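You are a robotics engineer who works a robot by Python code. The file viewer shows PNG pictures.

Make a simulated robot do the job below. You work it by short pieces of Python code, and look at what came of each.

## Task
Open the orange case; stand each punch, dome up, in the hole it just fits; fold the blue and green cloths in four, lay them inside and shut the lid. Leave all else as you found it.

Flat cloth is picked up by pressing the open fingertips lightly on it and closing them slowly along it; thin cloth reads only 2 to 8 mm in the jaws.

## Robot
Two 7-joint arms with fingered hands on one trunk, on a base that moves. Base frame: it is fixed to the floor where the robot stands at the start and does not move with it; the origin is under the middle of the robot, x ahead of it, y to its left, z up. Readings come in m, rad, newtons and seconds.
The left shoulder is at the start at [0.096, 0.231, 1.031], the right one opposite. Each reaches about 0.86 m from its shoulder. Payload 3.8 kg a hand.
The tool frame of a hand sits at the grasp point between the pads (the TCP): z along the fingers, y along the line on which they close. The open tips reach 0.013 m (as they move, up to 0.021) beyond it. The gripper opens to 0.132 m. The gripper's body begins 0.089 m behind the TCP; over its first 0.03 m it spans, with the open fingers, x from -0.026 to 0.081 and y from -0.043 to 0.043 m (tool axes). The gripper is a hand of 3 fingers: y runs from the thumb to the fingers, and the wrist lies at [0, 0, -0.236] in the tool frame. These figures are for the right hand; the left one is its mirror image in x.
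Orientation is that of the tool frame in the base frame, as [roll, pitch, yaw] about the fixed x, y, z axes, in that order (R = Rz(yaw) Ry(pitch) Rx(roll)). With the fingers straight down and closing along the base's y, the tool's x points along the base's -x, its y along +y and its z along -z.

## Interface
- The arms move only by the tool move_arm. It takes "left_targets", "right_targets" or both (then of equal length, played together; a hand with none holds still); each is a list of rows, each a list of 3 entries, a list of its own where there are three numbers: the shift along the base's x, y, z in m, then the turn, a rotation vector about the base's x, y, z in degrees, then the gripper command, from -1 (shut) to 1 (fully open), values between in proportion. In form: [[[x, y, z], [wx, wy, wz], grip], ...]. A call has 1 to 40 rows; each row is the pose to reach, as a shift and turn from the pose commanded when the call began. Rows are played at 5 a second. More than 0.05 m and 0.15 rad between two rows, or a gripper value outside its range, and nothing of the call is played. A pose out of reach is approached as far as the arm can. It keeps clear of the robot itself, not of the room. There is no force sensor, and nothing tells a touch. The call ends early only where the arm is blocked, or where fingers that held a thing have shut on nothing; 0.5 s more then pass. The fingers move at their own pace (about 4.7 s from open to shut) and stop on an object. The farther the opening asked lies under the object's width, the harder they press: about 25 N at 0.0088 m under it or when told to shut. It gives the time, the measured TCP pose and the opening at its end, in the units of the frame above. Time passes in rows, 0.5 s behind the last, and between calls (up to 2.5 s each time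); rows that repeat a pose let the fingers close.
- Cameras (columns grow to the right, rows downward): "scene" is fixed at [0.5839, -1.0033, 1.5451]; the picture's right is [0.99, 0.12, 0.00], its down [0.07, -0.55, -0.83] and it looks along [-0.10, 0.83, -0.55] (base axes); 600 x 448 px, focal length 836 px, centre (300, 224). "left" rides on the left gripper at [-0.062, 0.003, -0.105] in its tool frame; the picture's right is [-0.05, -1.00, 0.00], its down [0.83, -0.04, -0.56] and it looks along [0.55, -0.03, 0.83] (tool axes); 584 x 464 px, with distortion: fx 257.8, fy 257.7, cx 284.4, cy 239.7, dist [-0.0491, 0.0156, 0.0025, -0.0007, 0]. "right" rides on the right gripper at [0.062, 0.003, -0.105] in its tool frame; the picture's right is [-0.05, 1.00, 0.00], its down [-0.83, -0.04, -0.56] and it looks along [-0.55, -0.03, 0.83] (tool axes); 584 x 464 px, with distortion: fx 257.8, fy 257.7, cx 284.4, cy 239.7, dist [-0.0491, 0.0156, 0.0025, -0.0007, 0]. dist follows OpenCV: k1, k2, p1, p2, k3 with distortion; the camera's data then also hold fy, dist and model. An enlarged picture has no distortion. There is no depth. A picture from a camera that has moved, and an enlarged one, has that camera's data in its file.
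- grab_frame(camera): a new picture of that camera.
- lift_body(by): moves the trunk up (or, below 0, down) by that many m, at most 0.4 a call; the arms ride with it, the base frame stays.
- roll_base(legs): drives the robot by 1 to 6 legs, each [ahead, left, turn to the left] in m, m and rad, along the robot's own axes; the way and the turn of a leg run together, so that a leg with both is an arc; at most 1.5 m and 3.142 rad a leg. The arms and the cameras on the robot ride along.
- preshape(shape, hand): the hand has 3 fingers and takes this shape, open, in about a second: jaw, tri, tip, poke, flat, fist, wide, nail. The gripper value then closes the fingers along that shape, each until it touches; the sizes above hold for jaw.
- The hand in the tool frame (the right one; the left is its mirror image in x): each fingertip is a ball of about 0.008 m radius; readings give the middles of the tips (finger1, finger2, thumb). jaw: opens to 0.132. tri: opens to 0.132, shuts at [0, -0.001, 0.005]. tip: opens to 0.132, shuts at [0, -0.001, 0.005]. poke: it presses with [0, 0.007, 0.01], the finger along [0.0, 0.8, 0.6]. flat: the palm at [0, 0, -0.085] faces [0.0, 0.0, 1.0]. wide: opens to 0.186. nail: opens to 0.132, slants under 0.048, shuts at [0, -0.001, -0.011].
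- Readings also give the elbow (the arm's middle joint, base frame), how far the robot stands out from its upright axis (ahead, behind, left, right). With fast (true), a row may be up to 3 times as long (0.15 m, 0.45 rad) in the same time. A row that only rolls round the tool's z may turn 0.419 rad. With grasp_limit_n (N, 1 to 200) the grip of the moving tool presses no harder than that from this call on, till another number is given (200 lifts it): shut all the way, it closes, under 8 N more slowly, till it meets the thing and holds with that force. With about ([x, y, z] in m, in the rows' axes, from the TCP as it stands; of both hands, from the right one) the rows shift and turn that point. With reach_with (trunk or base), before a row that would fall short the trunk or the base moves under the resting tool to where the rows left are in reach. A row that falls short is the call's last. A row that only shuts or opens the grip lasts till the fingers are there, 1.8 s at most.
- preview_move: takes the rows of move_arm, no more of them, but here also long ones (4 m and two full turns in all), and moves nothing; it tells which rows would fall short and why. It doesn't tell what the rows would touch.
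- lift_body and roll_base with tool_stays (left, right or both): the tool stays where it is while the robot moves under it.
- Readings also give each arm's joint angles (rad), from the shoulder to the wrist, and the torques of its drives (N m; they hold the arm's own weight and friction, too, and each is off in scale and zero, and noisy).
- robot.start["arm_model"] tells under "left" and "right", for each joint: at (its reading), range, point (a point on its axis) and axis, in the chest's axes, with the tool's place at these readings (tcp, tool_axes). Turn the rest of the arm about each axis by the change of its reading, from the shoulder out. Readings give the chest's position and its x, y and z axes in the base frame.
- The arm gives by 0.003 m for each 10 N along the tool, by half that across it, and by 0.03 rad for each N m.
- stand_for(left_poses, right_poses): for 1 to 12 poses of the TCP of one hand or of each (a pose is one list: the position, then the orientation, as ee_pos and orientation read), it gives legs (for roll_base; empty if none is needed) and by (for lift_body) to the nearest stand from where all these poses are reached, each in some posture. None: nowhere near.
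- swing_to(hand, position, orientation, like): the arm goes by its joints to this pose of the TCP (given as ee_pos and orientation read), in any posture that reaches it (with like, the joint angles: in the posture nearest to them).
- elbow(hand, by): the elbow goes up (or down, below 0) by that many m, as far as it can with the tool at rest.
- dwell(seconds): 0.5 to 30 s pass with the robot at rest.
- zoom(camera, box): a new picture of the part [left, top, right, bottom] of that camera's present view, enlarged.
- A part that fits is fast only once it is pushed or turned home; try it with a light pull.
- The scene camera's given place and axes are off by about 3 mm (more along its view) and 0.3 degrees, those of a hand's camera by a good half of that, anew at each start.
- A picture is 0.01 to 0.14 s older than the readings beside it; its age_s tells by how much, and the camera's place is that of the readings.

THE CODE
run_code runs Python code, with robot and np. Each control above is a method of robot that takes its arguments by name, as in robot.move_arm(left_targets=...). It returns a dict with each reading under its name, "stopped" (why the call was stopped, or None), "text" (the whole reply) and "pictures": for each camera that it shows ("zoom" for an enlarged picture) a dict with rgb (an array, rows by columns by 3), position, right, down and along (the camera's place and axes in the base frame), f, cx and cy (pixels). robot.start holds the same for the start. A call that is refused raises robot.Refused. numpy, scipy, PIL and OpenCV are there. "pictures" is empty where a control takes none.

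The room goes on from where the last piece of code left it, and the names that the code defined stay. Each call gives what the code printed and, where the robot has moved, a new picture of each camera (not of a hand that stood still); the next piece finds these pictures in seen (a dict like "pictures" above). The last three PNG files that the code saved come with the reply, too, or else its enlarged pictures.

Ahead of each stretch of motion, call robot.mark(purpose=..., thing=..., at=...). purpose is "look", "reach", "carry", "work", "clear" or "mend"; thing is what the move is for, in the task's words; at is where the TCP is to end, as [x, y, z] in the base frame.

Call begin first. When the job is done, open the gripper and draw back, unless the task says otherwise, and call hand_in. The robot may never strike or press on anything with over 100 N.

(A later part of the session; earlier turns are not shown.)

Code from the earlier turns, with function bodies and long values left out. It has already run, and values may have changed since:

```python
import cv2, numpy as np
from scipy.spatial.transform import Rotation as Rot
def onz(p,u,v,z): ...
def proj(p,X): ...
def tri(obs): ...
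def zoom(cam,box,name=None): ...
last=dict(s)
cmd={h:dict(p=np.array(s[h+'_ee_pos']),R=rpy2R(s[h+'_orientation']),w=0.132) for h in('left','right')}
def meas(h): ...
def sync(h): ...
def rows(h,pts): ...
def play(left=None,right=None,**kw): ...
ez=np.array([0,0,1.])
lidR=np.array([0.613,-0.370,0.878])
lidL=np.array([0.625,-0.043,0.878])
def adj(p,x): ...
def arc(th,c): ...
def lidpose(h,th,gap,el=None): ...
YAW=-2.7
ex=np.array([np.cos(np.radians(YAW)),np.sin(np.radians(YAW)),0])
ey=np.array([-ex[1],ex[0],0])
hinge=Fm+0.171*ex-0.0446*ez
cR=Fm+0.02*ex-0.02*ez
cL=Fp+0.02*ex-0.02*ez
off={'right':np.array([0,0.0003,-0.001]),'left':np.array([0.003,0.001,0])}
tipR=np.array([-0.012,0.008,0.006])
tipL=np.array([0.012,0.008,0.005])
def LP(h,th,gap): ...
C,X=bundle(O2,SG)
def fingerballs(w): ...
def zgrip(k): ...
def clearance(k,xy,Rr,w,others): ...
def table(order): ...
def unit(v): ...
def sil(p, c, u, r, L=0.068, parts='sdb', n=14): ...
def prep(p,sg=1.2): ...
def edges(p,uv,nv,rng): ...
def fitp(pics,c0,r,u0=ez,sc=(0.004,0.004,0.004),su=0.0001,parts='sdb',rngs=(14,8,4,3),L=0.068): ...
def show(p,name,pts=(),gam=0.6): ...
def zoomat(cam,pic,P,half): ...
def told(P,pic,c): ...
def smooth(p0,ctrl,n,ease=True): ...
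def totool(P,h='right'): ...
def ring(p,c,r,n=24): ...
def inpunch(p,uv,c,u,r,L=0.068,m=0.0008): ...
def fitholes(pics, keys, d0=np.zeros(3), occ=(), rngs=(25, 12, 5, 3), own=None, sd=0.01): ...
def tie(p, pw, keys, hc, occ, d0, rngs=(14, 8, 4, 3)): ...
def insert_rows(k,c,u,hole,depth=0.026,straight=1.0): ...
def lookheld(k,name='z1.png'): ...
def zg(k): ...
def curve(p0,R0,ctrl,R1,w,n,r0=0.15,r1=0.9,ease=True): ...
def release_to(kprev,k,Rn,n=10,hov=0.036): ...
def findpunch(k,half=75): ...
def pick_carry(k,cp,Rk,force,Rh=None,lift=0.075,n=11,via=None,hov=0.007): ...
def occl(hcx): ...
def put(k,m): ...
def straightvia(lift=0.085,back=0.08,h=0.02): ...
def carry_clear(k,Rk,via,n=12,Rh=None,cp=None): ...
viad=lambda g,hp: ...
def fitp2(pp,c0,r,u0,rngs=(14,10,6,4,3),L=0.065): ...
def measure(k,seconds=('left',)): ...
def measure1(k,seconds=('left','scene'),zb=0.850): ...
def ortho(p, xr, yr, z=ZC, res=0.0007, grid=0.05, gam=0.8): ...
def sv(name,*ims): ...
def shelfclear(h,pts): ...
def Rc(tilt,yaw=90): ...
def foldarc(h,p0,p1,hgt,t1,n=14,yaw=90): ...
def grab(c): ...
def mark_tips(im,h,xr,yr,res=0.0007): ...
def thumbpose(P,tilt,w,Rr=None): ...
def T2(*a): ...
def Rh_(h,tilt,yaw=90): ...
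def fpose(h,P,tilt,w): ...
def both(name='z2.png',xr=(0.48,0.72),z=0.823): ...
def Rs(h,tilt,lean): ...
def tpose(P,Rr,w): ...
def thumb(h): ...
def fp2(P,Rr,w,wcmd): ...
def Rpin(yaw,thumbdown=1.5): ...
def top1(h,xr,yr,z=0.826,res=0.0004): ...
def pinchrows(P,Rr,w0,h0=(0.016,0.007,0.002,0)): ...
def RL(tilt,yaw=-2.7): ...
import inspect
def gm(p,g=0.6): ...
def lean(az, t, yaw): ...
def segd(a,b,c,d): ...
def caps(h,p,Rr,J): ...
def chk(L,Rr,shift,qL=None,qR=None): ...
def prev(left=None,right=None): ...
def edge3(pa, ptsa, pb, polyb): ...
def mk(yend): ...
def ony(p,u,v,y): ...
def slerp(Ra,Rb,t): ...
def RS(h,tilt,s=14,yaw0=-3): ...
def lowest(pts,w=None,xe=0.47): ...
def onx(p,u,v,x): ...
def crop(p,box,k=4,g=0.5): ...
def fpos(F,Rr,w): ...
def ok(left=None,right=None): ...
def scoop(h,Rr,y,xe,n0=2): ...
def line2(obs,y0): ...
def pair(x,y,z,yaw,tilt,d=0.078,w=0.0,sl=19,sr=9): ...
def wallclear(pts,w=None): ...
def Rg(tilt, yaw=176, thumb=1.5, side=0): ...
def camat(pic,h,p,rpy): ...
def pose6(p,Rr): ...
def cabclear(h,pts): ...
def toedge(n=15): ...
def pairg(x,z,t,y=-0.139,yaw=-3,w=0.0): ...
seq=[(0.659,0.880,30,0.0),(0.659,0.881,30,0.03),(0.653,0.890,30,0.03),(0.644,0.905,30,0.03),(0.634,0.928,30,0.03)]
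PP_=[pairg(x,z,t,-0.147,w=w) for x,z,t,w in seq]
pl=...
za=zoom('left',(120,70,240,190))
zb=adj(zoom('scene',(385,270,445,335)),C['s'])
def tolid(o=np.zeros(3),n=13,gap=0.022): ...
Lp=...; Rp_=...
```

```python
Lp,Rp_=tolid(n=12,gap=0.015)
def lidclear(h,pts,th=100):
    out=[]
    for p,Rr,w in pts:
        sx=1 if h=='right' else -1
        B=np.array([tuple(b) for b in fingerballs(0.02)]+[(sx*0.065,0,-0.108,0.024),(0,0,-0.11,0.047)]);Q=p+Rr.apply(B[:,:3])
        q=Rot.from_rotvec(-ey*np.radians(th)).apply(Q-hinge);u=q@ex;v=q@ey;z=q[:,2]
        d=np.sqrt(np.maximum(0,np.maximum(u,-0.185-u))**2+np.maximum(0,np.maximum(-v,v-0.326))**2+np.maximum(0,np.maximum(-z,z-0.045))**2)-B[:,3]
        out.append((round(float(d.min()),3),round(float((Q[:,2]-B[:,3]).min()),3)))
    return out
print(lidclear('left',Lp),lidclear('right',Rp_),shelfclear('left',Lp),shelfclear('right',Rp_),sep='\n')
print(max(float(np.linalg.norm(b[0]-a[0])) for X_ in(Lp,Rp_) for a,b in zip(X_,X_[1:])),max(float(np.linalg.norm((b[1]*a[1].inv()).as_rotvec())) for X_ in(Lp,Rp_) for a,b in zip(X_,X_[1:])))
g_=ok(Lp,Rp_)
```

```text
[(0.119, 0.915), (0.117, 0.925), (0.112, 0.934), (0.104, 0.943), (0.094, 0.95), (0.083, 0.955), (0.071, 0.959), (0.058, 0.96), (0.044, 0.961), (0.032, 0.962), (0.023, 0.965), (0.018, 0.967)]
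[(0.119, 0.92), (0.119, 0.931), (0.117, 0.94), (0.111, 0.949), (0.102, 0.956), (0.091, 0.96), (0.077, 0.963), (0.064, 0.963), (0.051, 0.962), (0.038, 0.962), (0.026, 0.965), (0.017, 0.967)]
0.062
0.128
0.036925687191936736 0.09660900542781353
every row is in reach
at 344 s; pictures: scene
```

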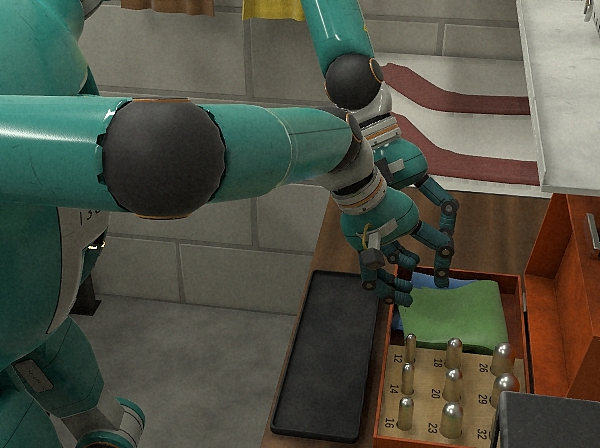

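```python
cR=np.array([0.604,-0.3647,0.876]);cL=np.array([0.6193,-0.0391,0.876])
Lp,Rp_=tolid(n=12,gap=0.015)
if ok(Lp,Rp_):
    robot.mark(purpose='reach',thing='lid of the orange case',at=list(map(float,Rp_[-1][0])))
    r=play(Lp,Rp_,grasp_limit_n=25);print(r['left_fingertips'],r['right_fingertips'])
    pr=grab('right');pl=grab('left');ps=adj(grab('scene'),C['s'])
    def lidpts(th):
        Rm=Rot.from_rotvec(ey*np.radians(th));return np.array([hinge+Rm.apply(ex*u+ey*v+ez*z) for u in(0,-0.171) for v in(0,0.326) for z in(0,0.045)])
    show(pl,'l.png',[(proj(pl,lidpts(100)[[2,3,6,7]]),(0,255,0))]);show(pr,'r.png',[(proj(pr,lidpts(100)[[0,1,4,5]]),(0,255,0))])
    z1=adj(zoom('scene',(360,170,600,400)),C['s']);sv('s.png',gm(z1))
```

```text
every row is in reach
left [0.8285, -0.0133, 1.0076] [-1.852, -0.005, -2.245] w 0.0 elbow [0.397, 0.265, 1.1511] q [1.539, 0.855, -1.461, 1.145, -0.068, 0.077, -1.456] tq [13.01, 6.03, 5.18, 1.07, 0.05, -0.02, -0.04]
right [0.8069, -0.4087, 1.0077] [-1.855, 0.0, -0.99] w 0.0 elbow [0.3439, -0.5799, 1.187] q [1.532, 1.213, -1.665, 1.204, -2.52, -0.319, 1.103] tq [15.26, 6.56, 6.3, -1.8, 0.23, -0.28, -0.09]
stopped None clock 347.6
 err left [ 0.0013  0.0002 -0.0009] [-0.15  0.27  0.07]
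 err right [0.0021 0.     0.    ] [-0.16  0.24 -0.02]
[[-0.012, 0.0024, 0.0049], [0.0124, 0.0033, 0.0045], [-0.0003, -0.0058, 0.0037]] [[0.0122, 0.0039, 0.0051], [-0.0119, 0.0025, 0.0054], [0.0007, -0.0046, 0.0028]]
at 348 s; pictures: scene, right, left, l.png, r.png, s.png
```

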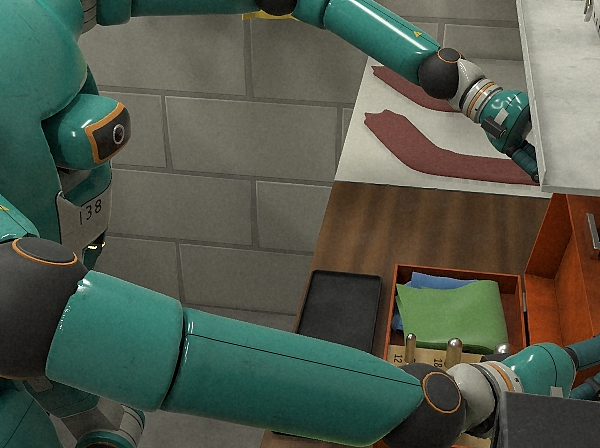

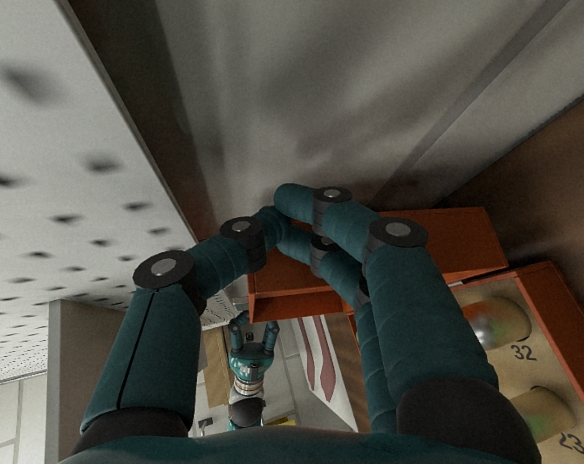

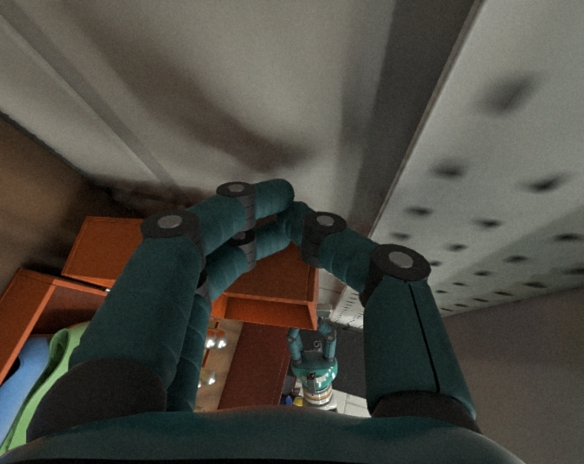

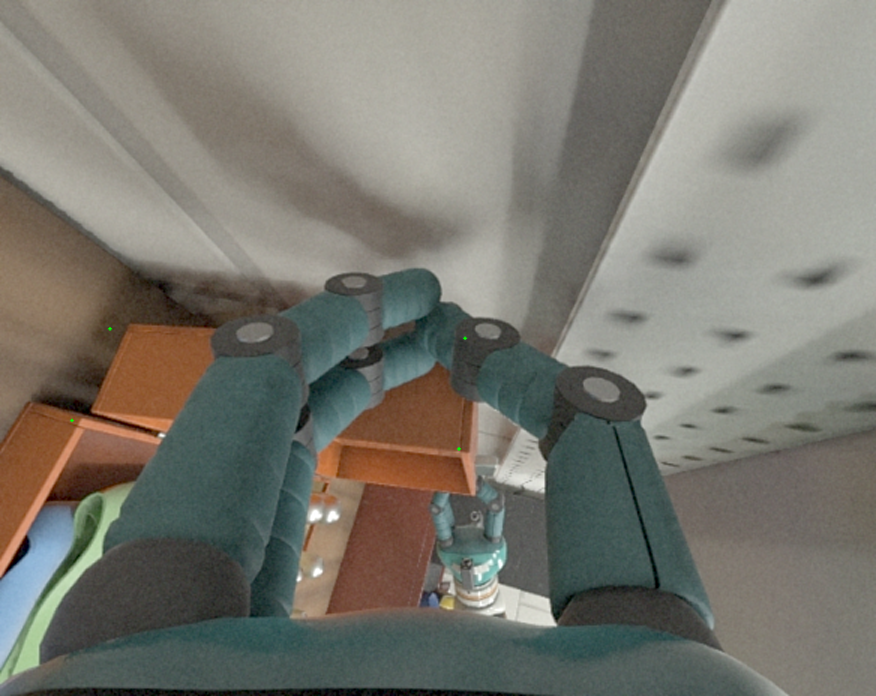

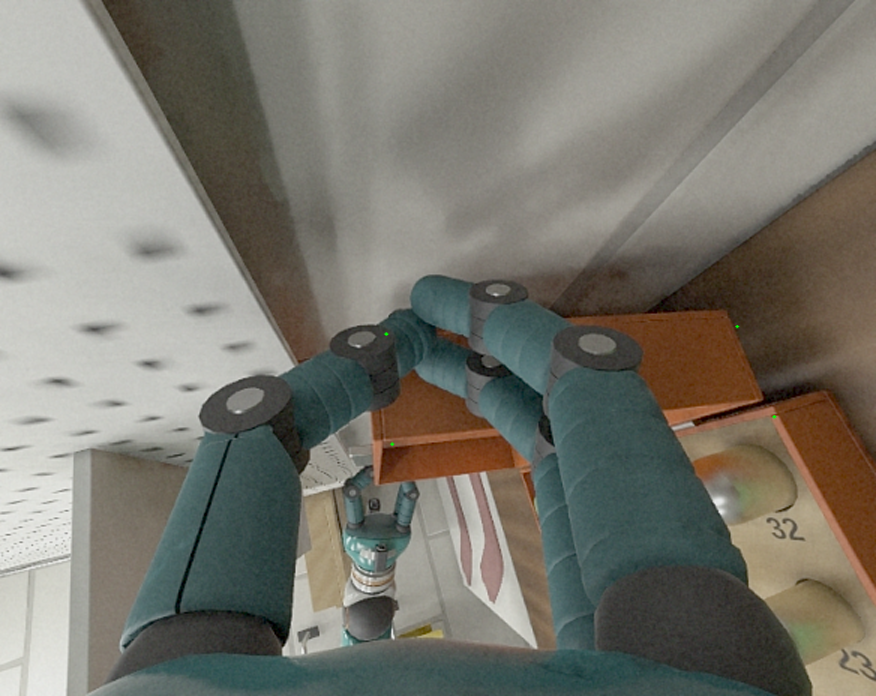

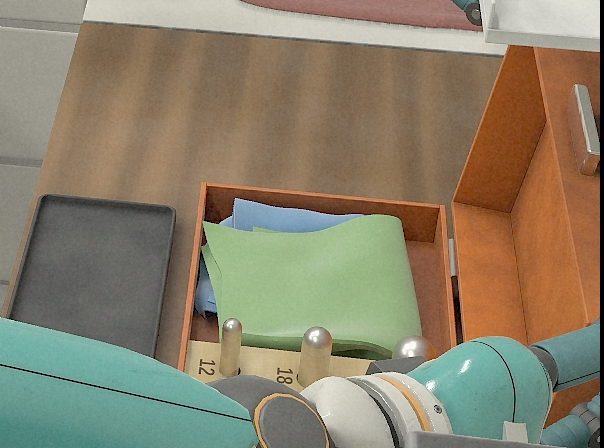

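```python
zb=adj(zoom('scene',(380,262,450,340)),C['s']);sv('z1.png',gm(zb,0.5))
zc=adj(zoom('scene',(385,255,535,367)),C['s']);sv('z2.png',gm(zc,0.6))
```

```text
at 348 s; pictures: z1.png, z2.png
```

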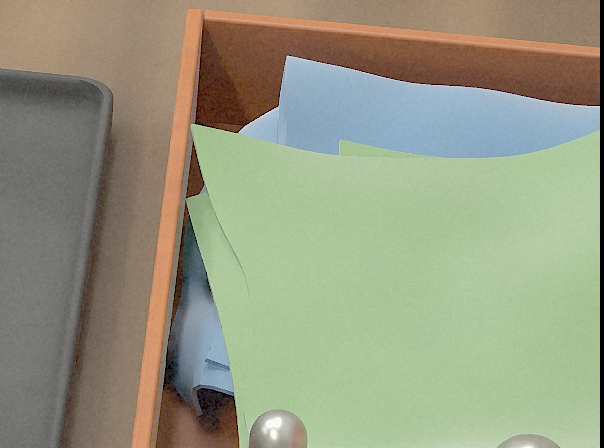

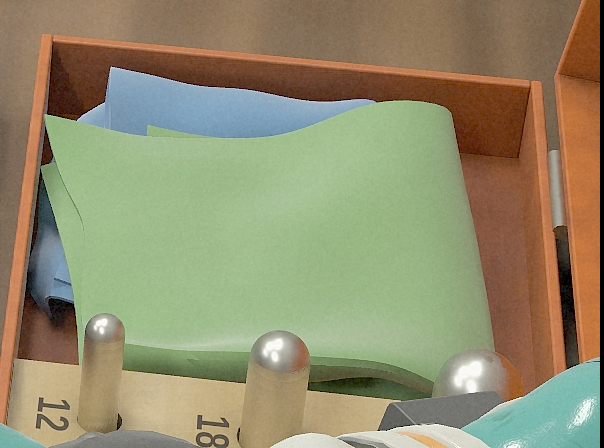

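```python
import inspect
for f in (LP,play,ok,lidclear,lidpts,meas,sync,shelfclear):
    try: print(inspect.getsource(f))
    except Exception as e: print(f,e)
print(cR,cL,hinge)
print(cmd)
print(last['text'])
```

```text
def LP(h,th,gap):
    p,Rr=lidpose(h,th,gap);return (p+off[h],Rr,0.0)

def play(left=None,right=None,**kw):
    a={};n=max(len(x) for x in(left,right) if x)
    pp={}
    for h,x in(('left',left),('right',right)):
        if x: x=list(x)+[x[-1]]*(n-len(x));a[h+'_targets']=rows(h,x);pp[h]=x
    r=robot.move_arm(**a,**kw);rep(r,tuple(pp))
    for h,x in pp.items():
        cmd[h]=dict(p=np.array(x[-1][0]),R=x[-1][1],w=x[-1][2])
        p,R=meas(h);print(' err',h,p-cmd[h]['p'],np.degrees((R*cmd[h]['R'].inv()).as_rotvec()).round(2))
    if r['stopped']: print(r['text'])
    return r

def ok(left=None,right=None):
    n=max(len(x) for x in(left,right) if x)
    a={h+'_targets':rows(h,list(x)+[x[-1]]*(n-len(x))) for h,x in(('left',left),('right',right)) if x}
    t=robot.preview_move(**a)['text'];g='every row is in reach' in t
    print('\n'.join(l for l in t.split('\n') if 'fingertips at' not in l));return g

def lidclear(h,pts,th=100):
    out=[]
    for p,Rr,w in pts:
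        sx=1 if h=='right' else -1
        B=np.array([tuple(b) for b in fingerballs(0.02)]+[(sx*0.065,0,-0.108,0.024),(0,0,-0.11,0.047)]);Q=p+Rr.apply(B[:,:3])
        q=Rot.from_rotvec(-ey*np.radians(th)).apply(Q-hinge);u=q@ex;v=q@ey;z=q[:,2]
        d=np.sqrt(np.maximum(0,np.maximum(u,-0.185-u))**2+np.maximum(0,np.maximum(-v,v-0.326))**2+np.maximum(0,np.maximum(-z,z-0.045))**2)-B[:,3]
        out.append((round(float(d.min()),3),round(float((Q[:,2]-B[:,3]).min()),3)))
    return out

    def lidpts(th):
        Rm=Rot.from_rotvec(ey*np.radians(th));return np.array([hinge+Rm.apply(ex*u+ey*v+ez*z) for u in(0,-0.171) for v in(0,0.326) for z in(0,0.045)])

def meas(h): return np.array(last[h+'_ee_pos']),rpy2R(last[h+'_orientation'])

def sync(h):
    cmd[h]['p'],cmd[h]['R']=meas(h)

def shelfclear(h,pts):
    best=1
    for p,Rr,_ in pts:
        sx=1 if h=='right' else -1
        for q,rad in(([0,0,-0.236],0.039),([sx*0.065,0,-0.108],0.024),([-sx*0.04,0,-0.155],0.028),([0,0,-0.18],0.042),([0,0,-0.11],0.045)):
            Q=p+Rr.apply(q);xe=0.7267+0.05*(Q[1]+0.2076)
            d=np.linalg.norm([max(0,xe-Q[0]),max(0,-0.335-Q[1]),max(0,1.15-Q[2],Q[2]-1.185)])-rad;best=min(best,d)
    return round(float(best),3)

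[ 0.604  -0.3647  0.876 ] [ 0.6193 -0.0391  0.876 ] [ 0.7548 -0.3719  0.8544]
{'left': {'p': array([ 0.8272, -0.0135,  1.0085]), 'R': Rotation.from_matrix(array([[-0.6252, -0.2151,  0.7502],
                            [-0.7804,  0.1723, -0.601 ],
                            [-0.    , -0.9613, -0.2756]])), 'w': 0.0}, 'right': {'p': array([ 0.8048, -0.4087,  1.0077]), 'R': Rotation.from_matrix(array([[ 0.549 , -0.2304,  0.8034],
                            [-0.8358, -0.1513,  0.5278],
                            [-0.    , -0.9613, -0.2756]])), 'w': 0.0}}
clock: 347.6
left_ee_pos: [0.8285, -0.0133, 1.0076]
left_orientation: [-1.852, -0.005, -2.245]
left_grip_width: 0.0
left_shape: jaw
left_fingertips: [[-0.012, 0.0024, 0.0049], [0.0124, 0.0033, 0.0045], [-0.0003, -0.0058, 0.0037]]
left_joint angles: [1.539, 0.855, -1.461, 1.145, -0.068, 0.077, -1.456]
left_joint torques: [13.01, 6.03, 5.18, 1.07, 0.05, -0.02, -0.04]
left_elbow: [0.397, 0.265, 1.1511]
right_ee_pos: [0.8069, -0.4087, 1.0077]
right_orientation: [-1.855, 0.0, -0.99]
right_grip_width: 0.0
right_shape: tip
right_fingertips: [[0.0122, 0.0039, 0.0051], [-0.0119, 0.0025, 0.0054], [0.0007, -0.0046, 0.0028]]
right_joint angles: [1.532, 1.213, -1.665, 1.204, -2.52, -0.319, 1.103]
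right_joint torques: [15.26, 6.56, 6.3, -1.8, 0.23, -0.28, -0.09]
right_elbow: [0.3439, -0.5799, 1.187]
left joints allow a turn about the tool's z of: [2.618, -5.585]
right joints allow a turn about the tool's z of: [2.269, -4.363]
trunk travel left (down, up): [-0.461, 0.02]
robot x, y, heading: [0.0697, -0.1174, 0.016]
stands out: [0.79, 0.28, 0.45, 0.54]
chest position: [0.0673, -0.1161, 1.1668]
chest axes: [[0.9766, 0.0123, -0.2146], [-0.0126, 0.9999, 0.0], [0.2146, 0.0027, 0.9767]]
at 348 s; pictures: none, as the robot has not moved
```

```python
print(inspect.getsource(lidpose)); print(off, ex, ey)
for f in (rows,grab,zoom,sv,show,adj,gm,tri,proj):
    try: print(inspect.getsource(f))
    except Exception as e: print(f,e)
s=grab('scene');l=grab('left');r=grab('right')
sv('s',s['rgb']);sv('lr',l['rgb'],r['rgb'])
```

```text
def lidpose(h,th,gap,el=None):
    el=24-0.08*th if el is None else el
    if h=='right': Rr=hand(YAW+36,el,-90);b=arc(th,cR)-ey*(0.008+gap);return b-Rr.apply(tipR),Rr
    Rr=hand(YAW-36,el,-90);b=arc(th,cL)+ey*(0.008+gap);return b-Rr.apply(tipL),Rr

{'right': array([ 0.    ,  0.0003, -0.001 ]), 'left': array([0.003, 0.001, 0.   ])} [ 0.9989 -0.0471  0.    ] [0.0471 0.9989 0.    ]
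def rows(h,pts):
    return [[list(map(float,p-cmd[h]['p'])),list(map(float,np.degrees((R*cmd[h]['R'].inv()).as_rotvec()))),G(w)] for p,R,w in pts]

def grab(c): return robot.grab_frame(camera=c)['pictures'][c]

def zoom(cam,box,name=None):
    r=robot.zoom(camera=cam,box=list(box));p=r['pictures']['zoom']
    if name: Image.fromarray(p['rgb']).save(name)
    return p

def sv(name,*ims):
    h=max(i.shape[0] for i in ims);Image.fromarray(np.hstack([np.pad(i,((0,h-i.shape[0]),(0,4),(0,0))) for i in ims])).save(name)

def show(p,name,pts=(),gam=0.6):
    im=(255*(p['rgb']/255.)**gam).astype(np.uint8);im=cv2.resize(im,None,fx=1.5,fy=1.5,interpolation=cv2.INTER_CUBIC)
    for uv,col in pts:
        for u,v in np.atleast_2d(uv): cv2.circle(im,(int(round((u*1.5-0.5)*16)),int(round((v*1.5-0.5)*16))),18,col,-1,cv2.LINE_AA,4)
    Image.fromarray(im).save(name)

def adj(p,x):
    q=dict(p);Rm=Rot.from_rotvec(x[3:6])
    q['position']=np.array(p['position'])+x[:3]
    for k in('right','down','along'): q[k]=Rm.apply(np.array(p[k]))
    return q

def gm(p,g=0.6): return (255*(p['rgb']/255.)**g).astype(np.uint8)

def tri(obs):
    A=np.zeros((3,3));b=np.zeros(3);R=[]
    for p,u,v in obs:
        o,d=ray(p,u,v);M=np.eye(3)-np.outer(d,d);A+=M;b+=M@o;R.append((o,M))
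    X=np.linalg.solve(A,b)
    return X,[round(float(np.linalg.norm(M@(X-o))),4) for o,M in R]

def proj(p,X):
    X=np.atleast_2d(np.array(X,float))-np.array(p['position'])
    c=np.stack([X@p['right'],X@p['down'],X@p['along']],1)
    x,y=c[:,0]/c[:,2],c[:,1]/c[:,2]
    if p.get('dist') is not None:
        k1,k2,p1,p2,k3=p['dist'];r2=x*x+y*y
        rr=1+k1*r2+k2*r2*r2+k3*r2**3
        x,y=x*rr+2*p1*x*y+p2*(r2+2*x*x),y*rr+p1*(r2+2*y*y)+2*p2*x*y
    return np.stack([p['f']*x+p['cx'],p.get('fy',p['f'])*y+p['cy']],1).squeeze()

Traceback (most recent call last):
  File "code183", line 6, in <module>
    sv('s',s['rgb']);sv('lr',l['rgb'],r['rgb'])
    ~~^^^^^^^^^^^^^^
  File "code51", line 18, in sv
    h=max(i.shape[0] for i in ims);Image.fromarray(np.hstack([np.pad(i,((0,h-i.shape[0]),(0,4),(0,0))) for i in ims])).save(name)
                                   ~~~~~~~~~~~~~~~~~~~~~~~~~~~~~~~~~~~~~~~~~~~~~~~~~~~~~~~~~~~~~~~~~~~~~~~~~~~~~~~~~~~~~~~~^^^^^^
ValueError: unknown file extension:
at 348 s; pictures: none, as the robot has not moved
```

```python
sv('s.png',cv2.resize(gm(s),None,fx=1.6,fy=1.6,interpolation=cv2.INTER_CUBIC));sv('lr.png',gm(l),gm(r))
print(tipR,tipL)
```

```text
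[-0.012  0.008  0.006] [0.012 0.008 0.005]
at 348 s; pictures: s.png, lr.png
```

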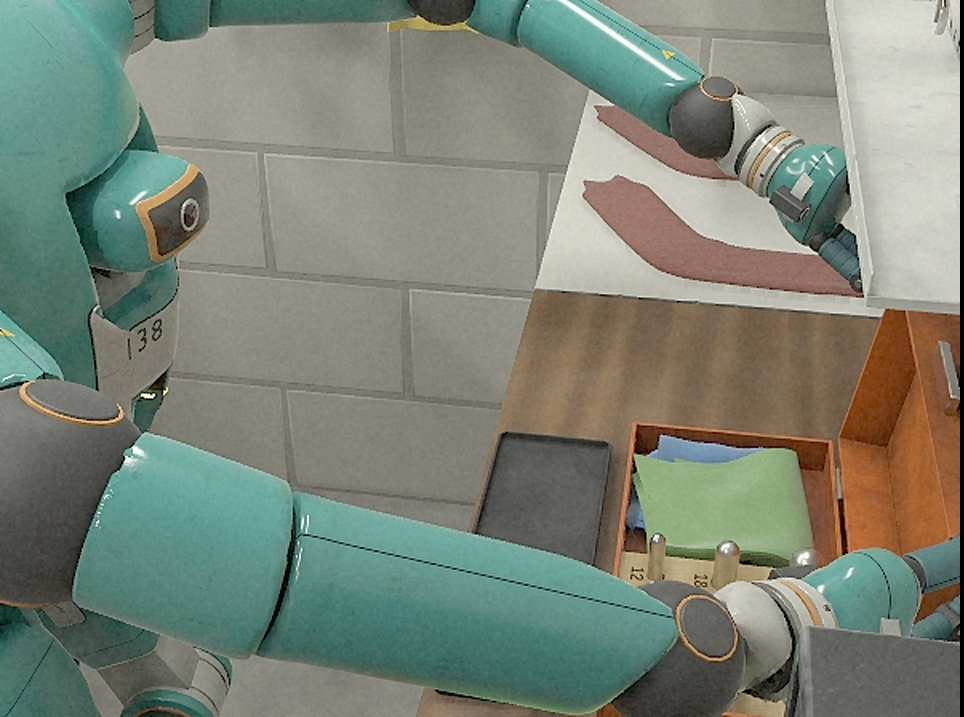

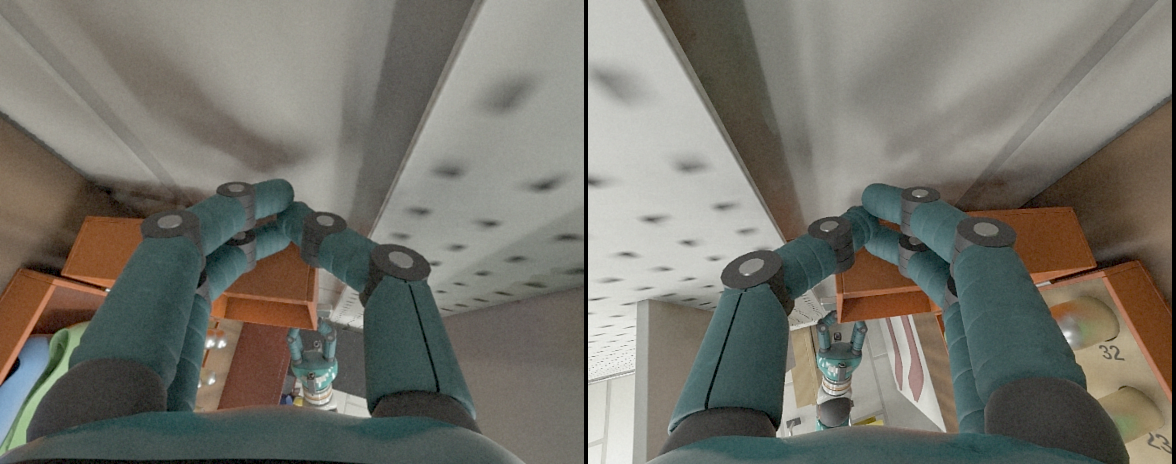

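```python
robot.mark(purpose='reach',thing='lid of the orange case',at=list(map(float,LP('right',100,-0.002)[0])))
gs=[0.008,0.003,0.0,-0.002]
r=play([LP('left',100,g) for g in gs],[LP('right',100,g) for g in gs])
print(last['left_fingertips'],last['right_fingertips'],last['left_joint torques'],last['right_joint torques'])
```

```text
left [0.8276, -0.0296, 1.008] [-1.852, -0.003, -2.243] w 0.0 elbow [0.4011, 0.2582, 1.152] q [1.559, 0.834, -1.475, 1.157, -0.065, 0.042, -1.445] tq [12.72, 4.18, 5.24, 2.03, 0.06, 0.71, -0.08]
right [0.8067, -0.3992, 1.0074] [-1.859, -0.004, -0.998] w 0.0 elbow [0.3461, -0.5783, 1.1891] q [1.546, 1.211, -1.672, 1.239, -2.452, -0.274, 1.035] tq [17.61, 0.81, 8.06, 2.08, 0.08, -2.0, 0.0]
stopped None clock 348.9
 err left [ 0.0012  0.0009 -0.0005] [-0.06  0.19  0.19]
 err right [ 0.0011 -0.0075 -0.0003] [-0.47  0.3  -0.48]
[[-0.012, 0.0024, 0.0049], [0.0121, 0.0025, 0.0049], [-0.0003, -0.0058, 0.0037]] [[0.0122, 0.0039, 0.0051], [-0.0123, 0.0033, 0.0038], [0.0007, -0.0046, 0.0028]] [12.72, 4.18, 5.24, 2.03, 0.06, 0.71, -0.08] [17.61, 0.81, 8.06, 2.08, 0.08, -2.0, 0.0]
at 349 s; pictures: scene, right, left
```

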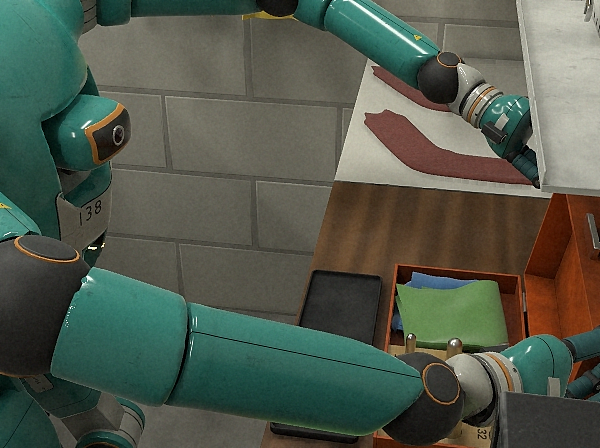

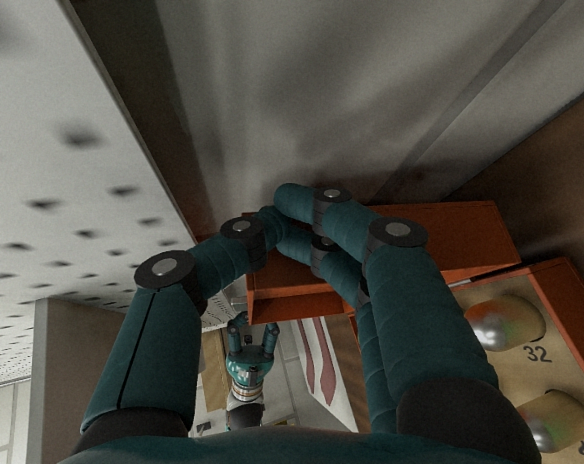

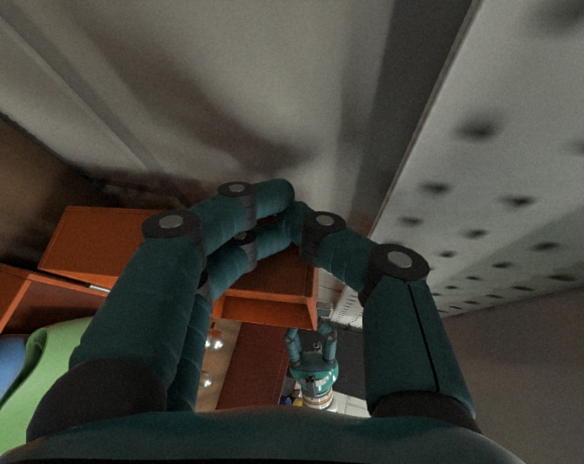

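```python
s2=grab('scene')
def crop(p,b,k=5): return cv2.resize(gm(p)[b[1]:b[3],b[0]:b[2]],None,fx=k,fy=k,interpolation=cv2.INTER_CUBIC)
b=(380,180,600,350)
sv('cmp.png',crop(s,b,3),crop(s2,b,3))
for bb in((385,255,440,300),(505,255,545,320),(545,190,600,260)):
    A=cv2.cvtColor(s['rgb'],cv2.COLOR_RGB2GRAY)[bb[1]:bb[3],bb[0]:bb[2]].astype(np.float32);B=cv2.cvtColor(s2['rgb'],cv2.COLOR_RGB2GRAY)[bb[1]:bb[3],bb[0]:bb[2]].astype(np.float32)
    W=np.eye(2,3,dtype=np.float32);cc,W=cv2.findTransformECC(A,B,W,cv2.MOTION_TRANSLATION);print(bb,cc,W[:,2])
r=robot.grab_frame(camera='right');print(r['text'][:900])
```

```text
(385, 255, 440, 300) 0.9981925267991677 [-0.0292 -0.0169]
(505, 255, 545, 320) 0.9920022060140468 [-0.0269  0.0967]
(545, 190, 600, 260) 0.9966870542711336 [ 0.0056 -0.0004]
taken
at 349 s; pictures: cmp.png
```

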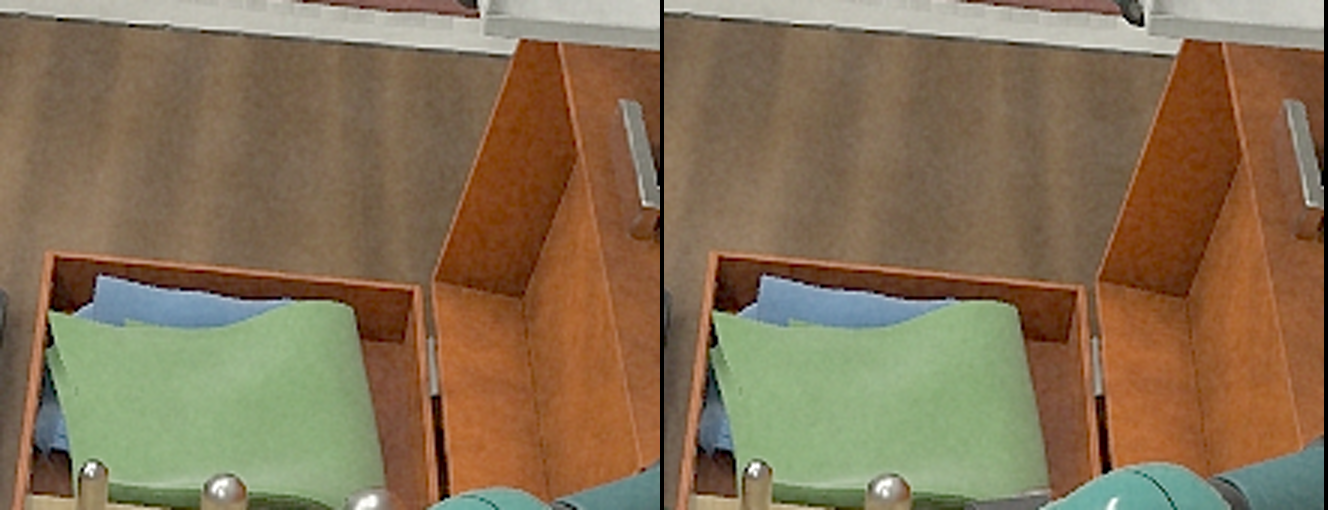

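```python
off['right']=off['right']+np.array([0,-0.0035,0]);off['left']=off['left']+np.array([0,-0.0025,0])
ths=[100,98,94,88,81,74]
L=[LP('left',t,-0.002) for t in ths];Rr_=[LP('right',t,-0.002) for t in ths]
print(shelfclear('left',L),shelfclear('right',Rr_))
if ok(L,Rr_):
    robot.mark(purpose='work',thing='lid of the orange case (shut it)',at=list(map(float,LP('right',0,-0.002)[0])))
    r=play(L,Rr_)
    print(last['left_fingertips'],last['right_fingertips'])
```

```text
0.061 0.113
every row is in reach
left [0.7603, -0.0267, 1.0145] [-1.889, 0.002, -2.239] w 0.0 elbow [0.3761, 0.3031, 1.1859] q [1.614, 1.021, -1.574, 1.553, -0.037, -0.169, -1.41] tq [11.75, 2.81, 5.66, 2.67, -0.14, 1.14, -0.05]
right [0.7394, -0.3957, 1.0144] [-1.89, -0.003, -0.997] w 0.0 elbow [0.2919, -0.6222, 1.196] q [1.421, 1.417, -1.487, 1.599, -2.377, -0.098, 0.874] tq [13.95, 4.21, 7.7, 1.8, -0.07, -1.5, 0.0]
stopped None clock 350.6
 err left [ 0.002   0.0033 -0.0002] [0.18 0.05 0.41]
 err right [ 0.0018 -0.0039  0.0004] [-0.26  0.08 -0.42]
[[-0.012, 0.0024, 0.0049], [0.0124, 0.0011, 0.0041], [-0.0003, -0.0058, 0.0037]] [[0.0122, 0.0039, 0.0051], [-0.0128, 0.0028, 0.0052], [0.0007, -0.0046, 0.0028]]
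at 351 s; pictures: scene, right, left
```

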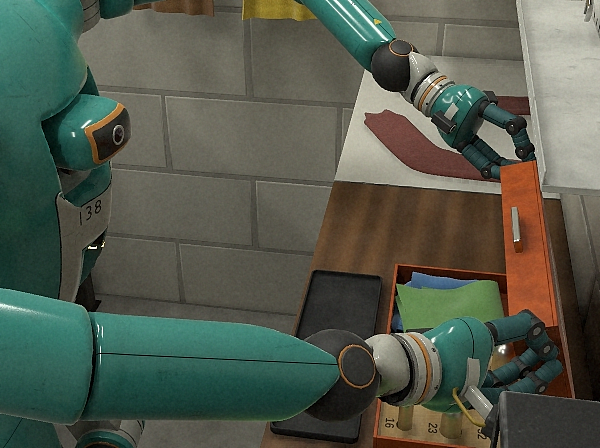

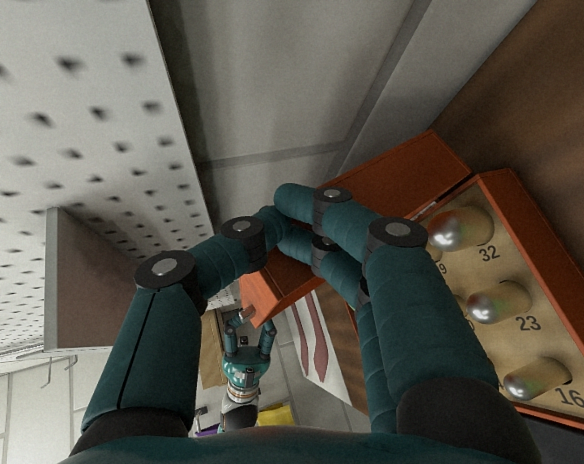

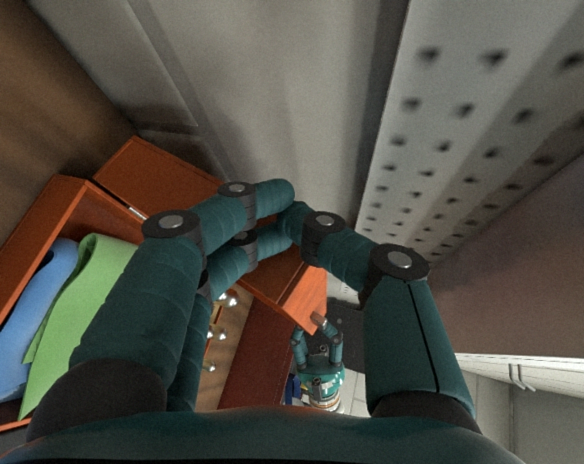

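```python
ths=[69,62,54,46,38,30,23,18,15]
L=[LP('left',t,-0.002) for t in ths];Rr_=[LP('right',t,-0.002) for t in ths]
if ok(L,Rr_):
    r=play(L,Rr_)
    print(last['left_fingertips'],last['right_fingertips'])
    z=zoom('scene',(350,215,570,445),'z.png')
```

```text
every row is in reach
left [0.641, -0.0207, 0.9227] [-1.969, 0.0, -2.243] w 0.0 elbow [0.3369, 0.3481, 1.1441] q [1.381, 1.138, -1.552, 1.953, -0.204, -0.447, -1.408] tq [10.33, 2.48, 5.95, 3.84, -0.79, 1.12, 0.0]
right [0.6202, -0.3888, 0.9229] [-1.976, -0.007, -0.993] w 0.0 elbow [0.2, -0.661, 1.109] q [0.567, 1.421, -0.703, 1.955, -2.524, 0.15, 0.707] tq [9.48, 8.4, 7.53, 3.83, -0.04, -1.61, -0.04]
stopped None clock 352.9
 err left [ 0.0014  0.0041 -0.001 ] [0.01 0.01 0.19]
 err right [ 0.0012 -0.003  -0.0001] [-0.56  0.13 -0.2 ]
[[-0.0124, 0.0019, 0.005], [0.0117, 0.0029, 0.0043], [-0.0003, -0.0058, 0.0037]] [[0.0122, 0.0039, 0.0051], [-0.0119, 0.0047, 0.0049], [0.0007, -0.0046, 0.0028]]
at 353 s; pictures: scene, right, left, z.png
```

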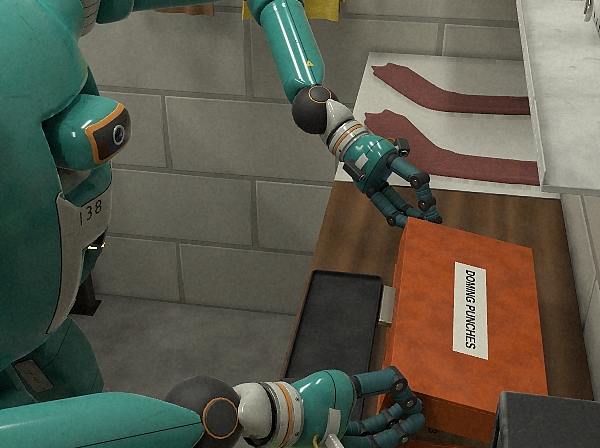

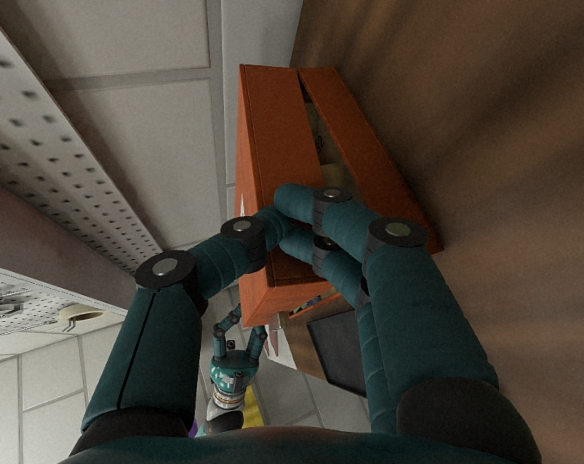

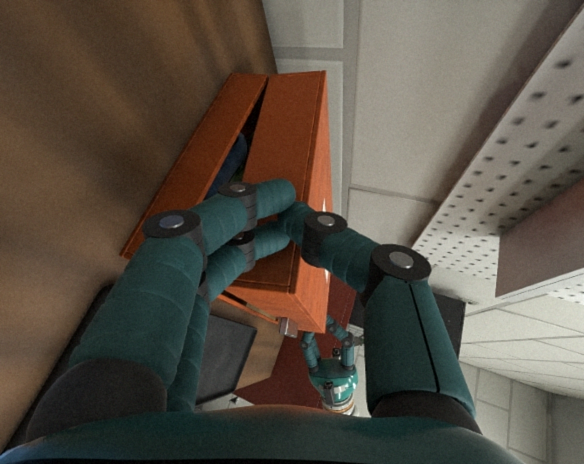

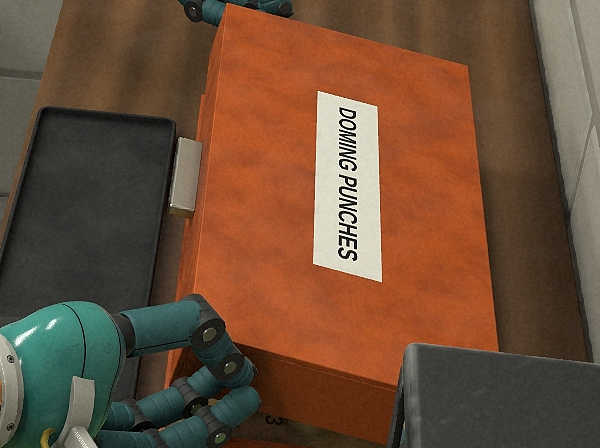

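```python
a=zoom('right',(265,270,365,350));b=zoom('left',(195,265,315,360));c=zoom('left',(170,70,330,200))
sv('a.png',gm(a),gm(b));sv('b.png',gm(c))
```

```text
at 353 s; pictures: a.png, b.png
```

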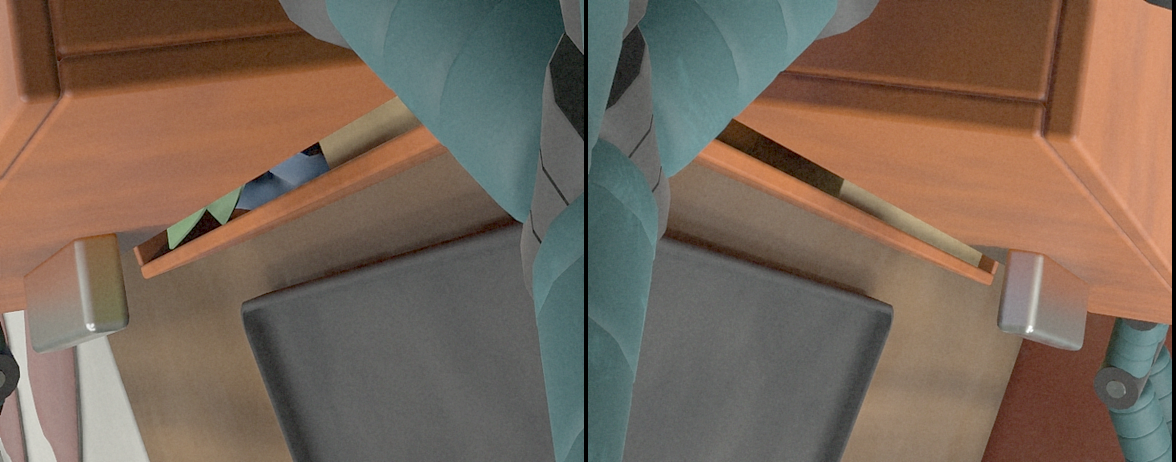

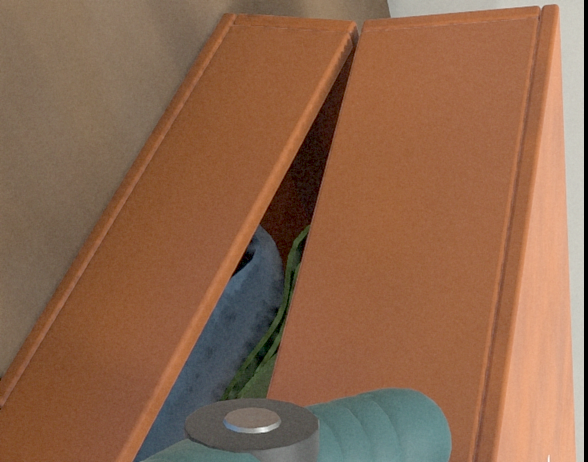

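```python
ths=[12,8.5,5.5,3,1,-0.5]
L=[LP('left',t,-0.002) for t in ths];Rr_=[LP('right',t,-0.002) for t in ths]
if ok(L,Rr_):
    r=play(L,Rr_)
    print(last['left_fingertips'],last['right_fingertips'])
    a=zoom('right',(230,50,430,210));b=zoom('left',(160,50,360,210))
    sv('a.png',gm(a),gm(b))
```

```text
every row is in reach
left [0.6312, -0.0201, 0.8844] [-1.99, 0.003, -2.236] w 0.0 elbow [0.3349, 0.3459, 1.118] q [1.297, 1.098, -1.539, 1.927, -0.274, -0.469, -1.401] tq [9.29, 2.49, 5.07, 4.57, -0.63, 1.81, -0.01]
right [0.6099, -0.3878, 0.8847] [-1.988, -0.003, -0.995] w 0.0 elbow [0.1879, -0.6571, 1.074] q [0.459, 1.325, -0.632, 1.925, -2.468, 0.157, 0.543] tq [8.08, 7.56, 5.04, 3.96, 0.07, -1.21, -0.1]
stopped None clock 354.5
 err left [0.0023 0.0043 0.0004] [ 0.12 -0.12  0.59]
 err right [ 0.0016 -0.0027  0.0013] [-0.07 -0.21 -0.31]
[[-0.0124, 0.0019, 0.005], [0.0122, 0.0008, 0.0039], [-0.0008, -0.007, 0.0038]] [[0.0122, 0.0039, 0.0051], [-0.0111, 0.0021, 0.0037], [0.0006, -0.0066, 0.0032]]
at 355 s; pictures: scene, right, left, a.png
```

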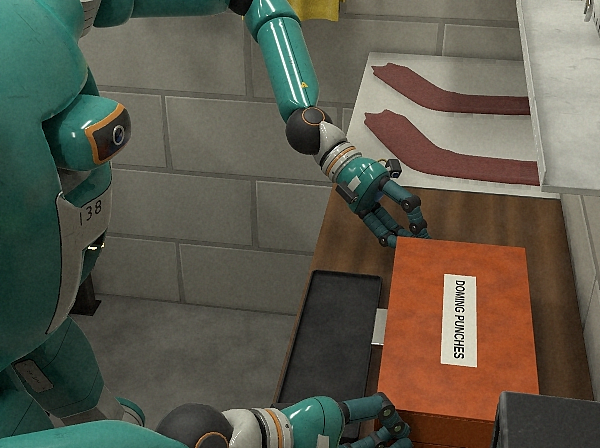

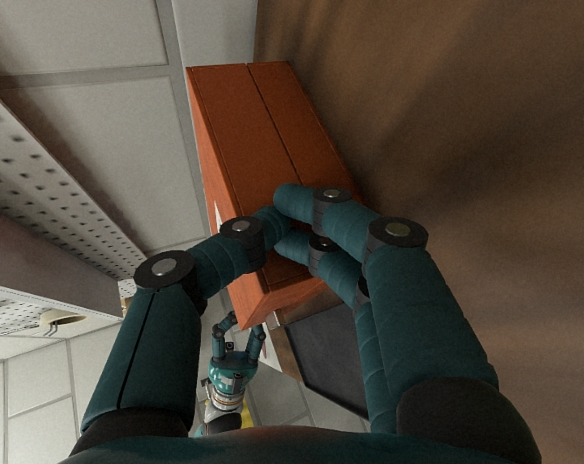

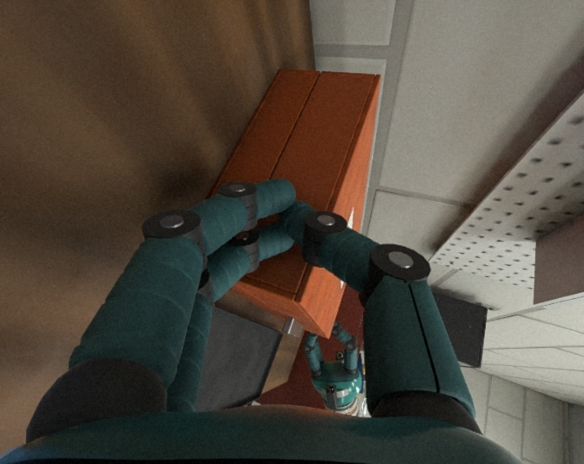

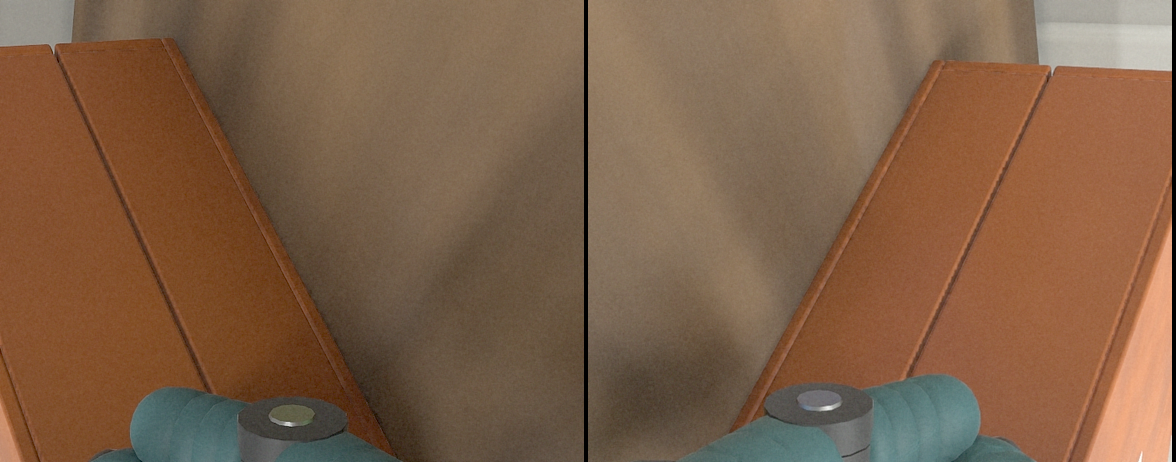

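```python
a=zoom('right',(245,260,345,340));b=zoom('left',(215,265,335,360))
sv('a.png',gm(a),gm(b))
```

```text
at 355 s; pictures: a.png
```

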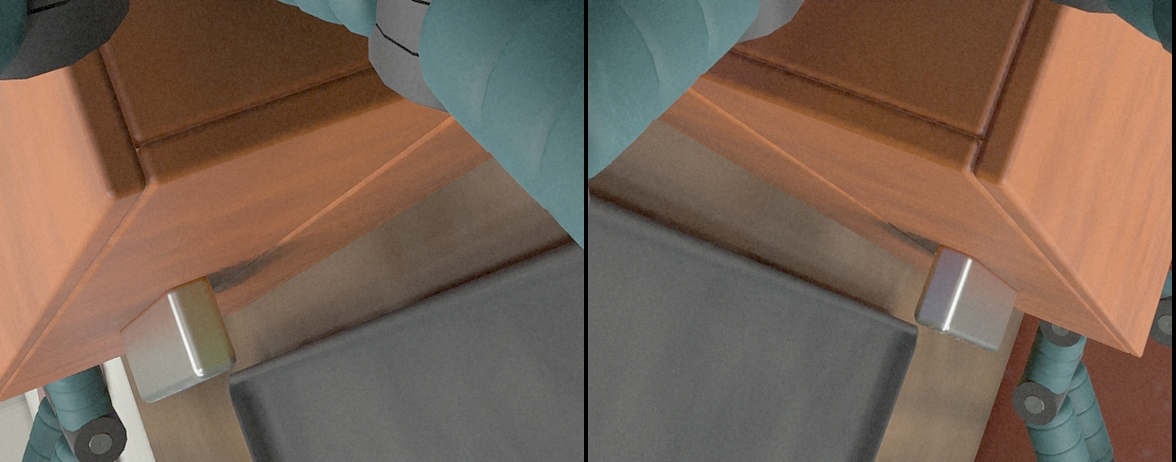

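```python
out={}
for h,sg in(('left',1),('right',-1)):
    p0,R0,_=LP(h,-0.5,-0.002)
    d=[sg*ey*0.008,sg*ey*0.022+np.array([-0.003,0,0.006]),sg*ey*0.033+np.array([-0.012,0,0.028]),sg*ey*0.038+np.array([-0.028,0,0.06]),sg*ey*0.04+np.array([-0.05,0,0.093]),sg*ey*0.04+np.array([-0.075,0,0.12]),sg*ey*0.04+np.array([-0.098,0,0.138]),sg*ey*0.04+np.array([-0.113,0,0.147]),sg*ey*0.04+np.array([-0.12,0,0.15])]
    ws=[0,0,0.01,0.03,0.06,0.09,0.132,0.132,0.132]
    out[h]=[(p0+x,R0,w) for x,w in zip(d,ws)]
    print(h,out[h][-1][0],shelfclear(h,out[h]),cabclear(h,out[h]),lidclear(h,out[h],0))
ok(out['left'],out['right'])
```

```text
left [0.5108 0.0155 1.034 ] 0.213 0.635 [(0.007, 0.852), (0.021, 0.858), (0.031, 0.88), (0.043, 0.912), (0.068, 0.945), (0.097, 0.972), (0.122, 0.99), (0.136, 0.999), (0.142, 1.002)]
right [ 0.4864 -0.4251  1.0334] 0.262 0.083 [(0.012, 0.851), (0.026, 0.857), (0.038, 0.879), (0.049, 0.911), (0.074, 0.944), (0.104, 0.971), (0.128, 0.989), (0.143, 0.998), (0.149, 1.001)]
every row is in reach
at 355 s; pictures: scene
```

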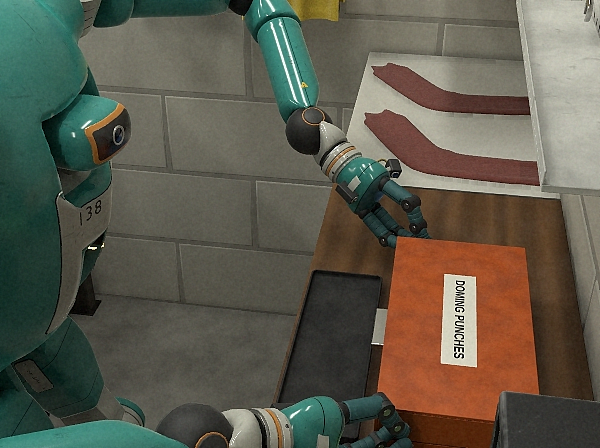

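```python
robot.mark(purpose='clear',thing='shut orange case',at=list(map(float,out['right'][-1][0])))
r=play(out['left'],out['right'])
z=zoom('scene',(260,200,590,446),'z.png')
```

```text
left [0.5118, 0.0159, 1.0332] [-1.99, 0.002, -2.248] w 0.132 elbow [0.216, 0.4189, 1.096] q [0.681, 1.321, -0.503, 2.512, 0.644, -0.766, -2.304] tq [5.27, 8.27, 4.54, 2.29, -0.58, 0.82, -0.01]
right [0.487, -0.4251, 1.0333] [-1.991, -0.003, -0.988] w 0.1307 elbow [0.064, -0.671, 1.249] q [-1.169, 1.672, 1.018, 2.32, -2.248, 0.014, 0.648] tq [2.51, 0.61, 5.72, -0.25, -0.08, -0.53, -0.1]
stopped None clock 358.9
 err left [ 0.001   0.0004 -0.0008] [ 0.08 -0.09 -0.1 ]
 err right [ 0.0006 -0.     -0.0001] [-0.16 -0.06  0.09]
at 359 s; pictures: scene, right, left, z.png
```

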